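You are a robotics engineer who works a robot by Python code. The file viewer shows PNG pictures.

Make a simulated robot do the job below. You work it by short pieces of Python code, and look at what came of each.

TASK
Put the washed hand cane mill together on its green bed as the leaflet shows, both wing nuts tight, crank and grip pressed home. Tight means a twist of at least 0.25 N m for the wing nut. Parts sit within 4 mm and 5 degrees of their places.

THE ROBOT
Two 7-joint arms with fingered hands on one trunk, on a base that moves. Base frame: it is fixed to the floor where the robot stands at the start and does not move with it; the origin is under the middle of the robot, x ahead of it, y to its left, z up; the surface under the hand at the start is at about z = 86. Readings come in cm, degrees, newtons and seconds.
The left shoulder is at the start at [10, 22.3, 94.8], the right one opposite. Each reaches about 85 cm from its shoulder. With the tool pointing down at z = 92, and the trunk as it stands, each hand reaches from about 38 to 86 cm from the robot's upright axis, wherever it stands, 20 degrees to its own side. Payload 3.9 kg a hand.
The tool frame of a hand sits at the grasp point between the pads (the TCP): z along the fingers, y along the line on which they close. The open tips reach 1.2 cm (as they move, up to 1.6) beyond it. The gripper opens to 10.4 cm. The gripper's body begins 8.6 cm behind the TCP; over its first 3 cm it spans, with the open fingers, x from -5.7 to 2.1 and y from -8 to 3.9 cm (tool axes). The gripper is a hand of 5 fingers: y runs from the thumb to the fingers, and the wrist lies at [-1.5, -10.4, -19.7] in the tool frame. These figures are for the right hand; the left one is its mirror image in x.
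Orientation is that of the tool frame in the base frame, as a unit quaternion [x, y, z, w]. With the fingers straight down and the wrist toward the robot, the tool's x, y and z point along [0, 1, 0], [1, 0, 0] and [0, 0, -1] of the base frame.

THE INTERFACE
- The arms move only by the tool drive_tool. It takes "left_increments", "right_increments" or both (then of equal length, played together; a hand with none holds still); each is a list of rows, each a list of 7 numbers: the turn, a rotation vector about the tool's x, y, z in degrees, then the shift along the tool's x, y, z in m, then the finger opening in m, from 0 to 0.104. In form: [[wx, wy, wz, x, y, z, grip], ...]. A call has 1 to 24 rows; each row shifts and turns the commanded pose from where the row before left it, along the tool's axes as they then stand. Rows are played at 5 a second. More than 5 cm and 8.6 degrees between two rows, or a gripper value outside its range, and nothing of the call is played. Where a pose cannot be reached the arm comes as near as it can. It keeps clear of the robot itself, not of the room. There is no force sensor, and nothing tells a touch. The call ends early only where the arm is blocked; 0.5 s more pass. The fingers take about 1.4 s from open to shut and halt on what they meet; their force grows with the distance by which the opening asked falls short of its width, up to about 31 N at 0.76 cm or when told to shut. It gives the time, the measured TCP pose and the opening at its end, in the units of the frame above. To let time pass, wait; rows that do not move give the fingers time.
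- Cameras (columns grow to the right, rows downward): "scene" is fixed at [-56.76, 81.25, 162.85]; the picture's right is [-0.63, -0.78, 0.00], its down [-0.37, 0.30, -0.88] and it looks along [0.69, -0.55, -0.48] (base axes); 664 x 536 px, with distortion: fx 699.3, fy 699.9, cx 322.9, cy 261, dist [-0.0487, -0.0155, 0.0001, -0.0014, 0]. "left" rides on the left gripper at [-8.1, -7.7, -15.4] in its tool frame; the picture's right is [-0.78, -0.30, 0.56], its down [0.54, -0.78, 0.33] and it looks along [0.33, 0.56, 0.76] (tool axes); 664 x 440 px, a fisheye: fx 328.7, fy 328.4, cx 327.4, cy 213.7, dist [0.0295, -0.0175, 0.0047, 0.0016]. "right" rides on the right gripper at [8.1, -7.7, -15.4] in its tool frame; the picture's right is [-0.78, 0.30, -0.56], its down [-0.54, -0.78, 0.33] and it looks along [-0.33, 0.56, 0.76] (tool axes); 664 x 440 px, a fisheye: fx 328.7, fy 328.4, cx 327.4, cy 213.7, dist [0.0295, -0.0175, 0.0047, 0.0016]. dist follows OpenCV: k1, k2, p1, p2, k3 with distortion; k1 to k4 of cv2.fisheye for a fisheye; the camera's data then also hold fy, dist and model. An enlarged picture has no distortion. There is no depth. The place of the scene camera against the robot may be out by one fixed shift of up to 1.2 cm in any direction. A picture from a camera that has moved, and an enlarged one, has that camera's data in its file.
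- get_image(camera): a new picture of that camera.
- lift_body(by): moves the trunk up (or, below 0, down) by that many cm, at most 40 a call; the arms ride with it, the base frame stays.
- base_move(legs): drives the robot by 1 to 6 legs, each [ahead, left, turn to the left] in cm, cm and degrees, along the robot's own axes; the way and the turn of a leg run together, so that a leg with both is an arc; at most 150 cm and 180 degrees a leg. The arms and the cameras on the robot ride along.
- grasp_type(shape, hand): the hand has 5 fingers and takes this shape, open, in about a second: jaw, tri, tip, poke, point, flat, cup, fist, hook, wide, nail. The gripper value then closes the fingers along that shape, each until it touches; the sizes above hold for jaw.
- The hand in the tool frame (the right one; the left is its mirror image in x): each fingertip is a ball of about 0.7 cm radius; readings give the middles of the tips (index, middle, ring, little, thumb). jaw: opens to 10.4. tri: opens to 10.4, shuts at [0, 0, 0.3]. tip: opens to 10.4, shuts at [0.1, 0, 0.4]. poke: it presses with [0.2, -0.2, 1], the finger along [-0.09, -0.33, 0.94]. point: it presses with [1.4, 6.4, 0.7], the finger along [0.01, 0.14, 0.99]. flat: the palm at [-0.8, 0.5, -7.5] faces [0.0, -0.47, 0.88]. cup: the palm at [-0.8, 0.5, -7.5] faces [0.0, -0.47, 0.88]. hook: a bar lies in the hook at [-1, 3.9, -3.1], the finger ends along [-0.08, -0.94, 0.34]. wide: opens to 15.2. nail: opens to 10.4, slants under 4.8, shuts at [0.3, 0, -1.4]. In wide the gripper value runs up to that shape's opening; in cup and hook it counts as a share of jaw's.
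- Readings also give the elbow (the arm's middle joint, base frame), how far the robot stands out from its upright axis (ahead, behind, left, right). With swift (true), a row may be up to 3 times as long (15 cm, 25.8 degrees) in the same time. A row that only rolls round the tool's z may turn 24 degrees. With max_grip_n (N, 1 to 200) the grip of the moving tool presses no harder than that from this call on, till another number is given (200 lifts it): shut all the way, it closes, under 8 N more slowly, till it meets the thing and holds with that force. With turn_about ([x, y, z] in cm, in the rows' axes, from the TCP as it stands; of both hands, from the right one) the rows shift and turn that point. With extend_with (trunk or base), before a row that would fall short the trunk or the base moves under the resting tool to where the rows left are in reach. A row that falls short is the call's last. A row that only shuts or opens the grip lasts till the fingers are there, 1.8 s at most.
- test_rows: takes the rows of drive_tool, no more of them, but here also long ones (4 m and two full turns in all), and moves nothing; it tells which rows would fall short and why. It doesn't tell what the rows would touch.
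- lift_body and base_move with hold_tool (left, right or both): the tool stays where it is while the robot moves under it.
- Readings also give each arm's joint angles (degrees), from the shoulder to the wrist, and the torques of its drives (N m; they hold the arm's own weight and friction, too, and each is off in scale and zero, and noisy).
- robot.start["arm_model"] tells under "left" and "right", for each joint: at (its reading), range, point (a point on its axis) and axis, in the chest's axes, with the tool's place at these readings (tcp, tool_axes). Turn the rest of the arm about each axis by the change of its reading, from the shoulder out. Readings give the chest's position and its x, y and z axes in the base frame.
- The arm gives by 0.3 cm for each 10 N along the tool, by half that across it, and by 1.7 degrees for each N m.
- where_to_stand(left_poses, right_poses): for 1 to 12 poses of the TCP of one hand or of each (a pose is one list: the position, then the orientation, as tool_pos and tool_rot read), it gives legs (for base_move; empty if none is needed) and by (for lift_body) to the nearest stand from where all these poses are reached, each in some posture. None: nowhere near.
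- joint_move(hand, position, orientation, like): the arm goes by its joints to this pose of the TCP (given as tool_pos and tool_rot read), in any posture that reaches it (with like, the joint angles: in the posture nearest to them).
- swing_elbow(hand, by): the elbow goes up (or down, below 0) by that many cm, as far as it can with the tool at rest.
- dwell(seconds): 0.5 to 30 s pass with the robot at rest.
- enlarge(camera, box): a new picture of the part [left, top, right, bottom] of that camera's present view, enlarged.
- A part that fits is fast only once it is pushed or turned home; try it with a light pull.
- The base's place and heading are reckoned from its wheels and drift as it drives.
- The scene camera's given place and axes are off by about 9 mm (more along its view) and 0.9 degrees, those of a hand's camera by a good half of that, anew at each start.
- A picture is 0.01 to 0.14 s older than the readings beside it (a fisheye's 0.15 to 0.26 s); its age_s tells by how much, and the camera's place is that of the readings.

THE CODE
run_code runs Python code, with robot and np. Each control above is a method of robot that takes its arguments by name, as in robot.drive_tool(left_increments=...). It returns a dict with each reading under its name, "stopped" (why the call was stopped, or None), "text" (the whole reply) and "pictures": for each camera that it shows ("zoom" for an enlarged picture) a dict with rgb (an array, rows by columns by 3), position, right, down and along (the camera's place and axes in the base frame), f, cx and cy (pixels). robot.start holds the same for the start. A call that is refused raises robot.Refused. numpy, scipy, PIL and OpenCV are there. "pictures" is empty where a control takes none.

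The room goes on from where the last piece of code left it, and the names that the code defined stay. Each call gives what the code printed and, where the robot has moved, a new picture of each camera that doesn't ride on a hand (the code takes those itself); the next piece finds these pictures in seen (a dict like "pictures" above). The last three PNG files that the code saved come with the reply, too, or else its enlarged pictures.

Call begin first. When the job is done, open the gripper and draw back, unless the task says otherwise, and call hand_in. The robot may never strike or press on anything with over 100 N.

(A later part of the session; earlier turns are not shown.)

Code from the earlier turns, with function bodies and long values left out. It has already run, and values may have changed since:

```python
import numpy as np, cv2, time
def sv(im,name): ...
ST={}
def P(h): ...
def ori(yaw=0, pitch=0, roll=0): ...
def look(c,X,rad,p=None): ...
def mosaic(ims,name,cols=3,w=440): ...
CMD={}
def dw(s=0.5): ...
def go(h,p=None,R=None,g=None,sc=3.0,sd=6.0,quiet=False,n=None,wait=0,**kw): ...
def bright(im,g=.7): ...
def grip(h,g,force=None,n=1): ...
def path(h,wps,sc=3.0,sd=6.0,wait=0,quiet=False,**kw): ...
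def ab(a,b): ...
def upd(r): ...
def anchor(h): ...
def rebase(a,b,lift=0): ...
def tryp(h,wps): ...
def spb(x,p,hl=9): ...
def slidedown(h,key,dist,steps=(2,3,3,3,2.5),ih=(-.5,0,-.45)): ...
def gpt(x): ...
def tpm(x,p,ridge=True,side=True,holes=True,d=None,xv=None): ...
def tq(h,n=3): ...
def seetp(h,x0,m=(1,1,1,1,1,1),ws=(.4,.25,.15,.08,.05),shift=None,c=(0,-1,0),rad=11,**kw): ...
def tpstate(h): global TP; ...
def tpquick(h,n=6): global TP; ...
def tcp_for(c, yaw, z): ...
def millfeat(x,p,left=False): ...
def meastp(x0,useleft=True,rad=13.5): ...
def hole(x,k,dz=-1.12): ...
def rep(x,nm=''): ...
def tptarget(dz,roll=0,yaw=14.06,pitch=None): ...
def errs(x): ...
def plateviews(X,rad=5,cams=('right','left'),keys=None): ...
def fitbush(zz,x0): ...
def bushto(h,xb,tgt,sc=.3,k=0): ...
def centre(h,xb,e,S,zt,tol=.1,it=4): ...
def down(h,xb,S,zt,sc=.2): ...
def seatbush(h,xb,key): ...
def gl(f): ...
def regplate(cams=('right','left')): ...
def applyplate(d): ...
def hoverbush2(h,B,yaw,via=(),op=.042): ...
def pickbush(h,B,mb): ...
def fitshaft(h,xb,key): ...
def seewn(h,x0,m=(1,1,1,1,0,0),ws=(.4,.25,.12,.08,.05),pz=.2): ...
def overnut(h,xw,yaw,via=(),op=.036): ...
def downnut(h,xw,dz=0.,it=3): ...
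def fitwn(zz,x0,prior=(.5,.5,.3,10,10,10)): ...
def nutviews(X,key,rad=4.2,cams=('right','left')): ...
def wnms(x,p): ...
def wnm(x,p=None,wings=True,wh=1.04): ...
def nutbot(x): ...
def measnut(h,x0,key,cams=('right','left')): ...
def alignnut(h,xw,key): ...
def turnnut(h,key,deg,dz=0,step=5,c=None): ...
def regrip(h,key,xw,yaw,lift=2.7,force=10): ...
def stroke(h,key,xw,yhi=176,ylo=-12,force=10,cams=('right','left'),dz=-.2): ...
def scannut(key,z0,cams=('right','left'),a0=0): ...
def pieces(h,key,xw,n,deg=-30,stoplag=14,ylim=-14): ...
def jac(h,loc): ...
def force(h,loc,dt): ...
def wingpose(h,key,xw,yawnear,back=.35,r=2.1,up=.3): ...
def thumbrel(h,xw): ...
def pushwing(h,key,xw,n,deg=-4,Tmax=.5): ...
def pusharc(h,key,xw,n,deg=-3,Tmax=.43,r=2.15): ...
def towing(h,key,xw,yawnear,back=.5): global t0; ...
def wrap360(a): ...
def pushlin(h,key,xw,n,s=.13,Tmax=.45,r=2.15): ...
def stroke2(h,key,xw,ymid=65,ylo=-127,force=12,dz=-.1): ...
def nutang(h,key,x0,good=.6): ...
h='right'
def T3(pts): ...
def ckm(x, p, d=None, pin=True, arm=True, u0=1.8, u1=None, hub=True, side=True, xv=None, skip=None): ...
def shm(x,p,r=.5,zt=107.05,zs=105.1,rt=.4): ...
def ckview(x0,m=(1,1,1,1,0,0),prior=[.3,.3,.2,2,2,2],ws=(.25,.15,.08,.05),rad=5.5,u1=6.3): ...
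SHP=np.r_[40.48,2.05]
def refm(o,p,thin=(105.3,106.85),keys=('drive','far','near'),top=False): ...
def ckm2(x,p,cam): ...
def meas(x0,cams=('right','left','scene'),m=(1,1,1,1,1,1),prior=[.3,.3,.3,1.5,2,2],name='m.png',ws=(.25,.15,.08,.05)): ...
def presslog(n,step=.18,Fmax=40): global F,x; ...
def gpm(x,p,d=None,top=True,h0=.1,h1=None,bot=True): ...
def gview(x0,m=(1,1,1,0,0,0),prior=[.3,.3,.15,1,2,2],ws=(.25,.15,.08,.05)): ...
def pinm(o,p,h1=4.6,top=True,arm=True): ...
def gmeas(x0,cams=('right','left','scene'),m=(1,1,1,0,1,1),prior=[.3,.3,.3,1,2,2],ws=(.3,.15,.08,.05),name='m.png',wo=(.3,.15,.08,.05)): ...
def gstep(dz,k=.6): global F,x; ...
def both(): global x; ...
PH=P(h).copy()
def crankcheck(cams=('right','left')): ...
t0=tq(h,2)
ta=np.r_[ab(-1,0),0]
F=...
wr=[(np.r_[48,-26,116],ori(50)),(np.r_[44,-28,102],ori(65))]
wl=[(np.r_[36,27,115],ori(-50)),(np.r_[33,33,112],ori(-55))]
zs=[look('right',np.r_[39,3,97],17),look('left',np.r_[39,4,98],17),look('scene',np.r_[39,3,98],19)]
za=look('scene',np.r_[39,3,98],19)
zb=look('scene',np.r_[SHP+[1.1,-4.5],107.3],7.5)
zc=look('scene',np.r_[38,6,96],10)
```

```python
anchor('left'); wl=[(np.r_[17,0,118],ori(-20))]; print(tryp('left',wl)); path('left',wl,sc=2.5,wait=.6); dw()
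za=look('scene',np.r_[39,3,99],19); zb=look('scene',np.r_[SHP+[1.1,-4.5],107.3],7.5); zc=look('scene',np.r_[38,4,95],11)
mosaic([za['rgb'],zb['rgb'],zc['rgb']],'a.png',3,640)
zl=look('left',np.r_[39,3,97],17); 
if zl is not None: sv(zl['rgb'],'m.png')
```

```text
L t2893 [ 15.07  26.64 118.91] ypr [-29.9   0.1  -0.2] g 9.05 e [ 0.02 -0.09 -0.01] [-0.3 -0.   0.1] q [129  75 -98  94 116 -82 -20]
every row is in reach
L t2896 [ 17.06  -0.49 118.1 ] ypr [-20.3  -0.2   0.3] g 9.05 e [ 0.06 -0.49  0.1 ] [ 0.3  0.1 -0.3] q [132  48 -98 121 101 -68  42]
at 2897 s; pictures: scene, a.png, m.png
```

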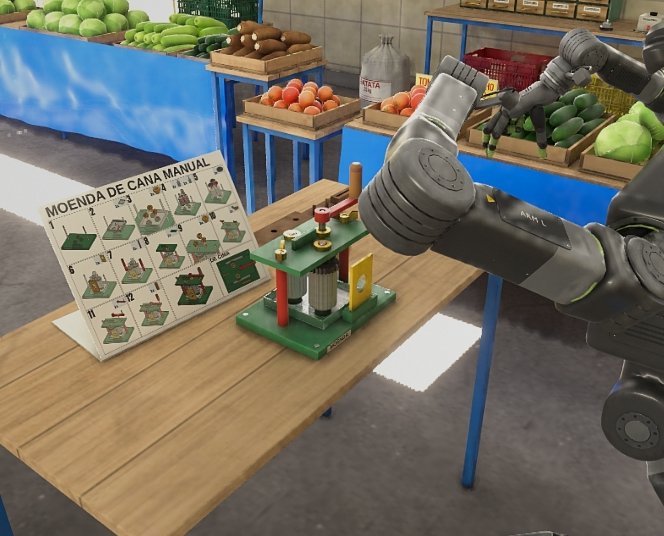

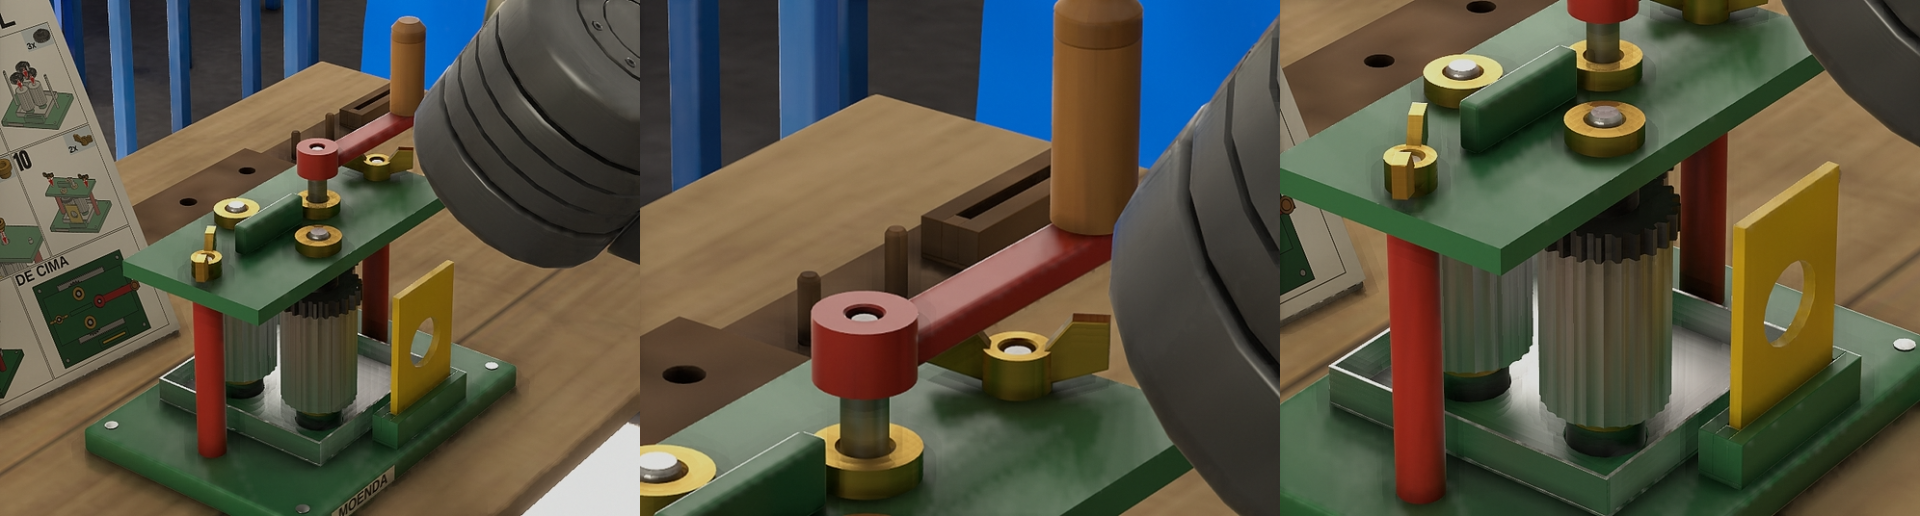

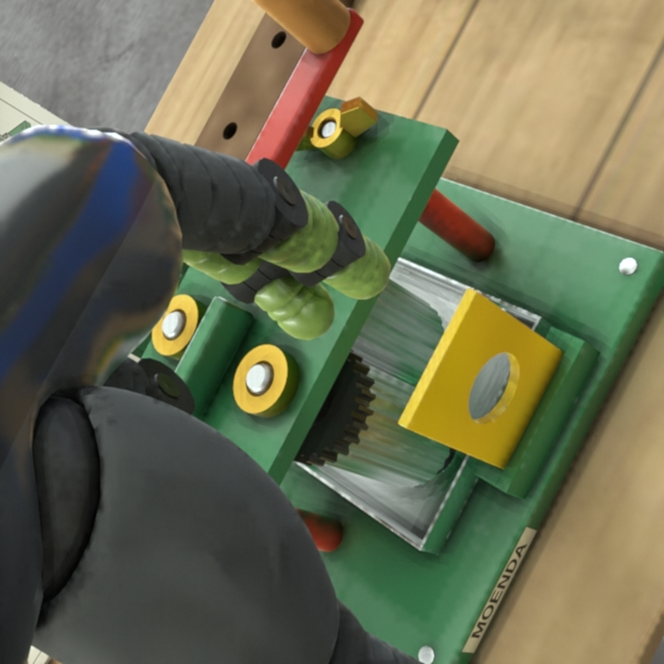

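Request:
hand_in()

```text
Handed in.
```

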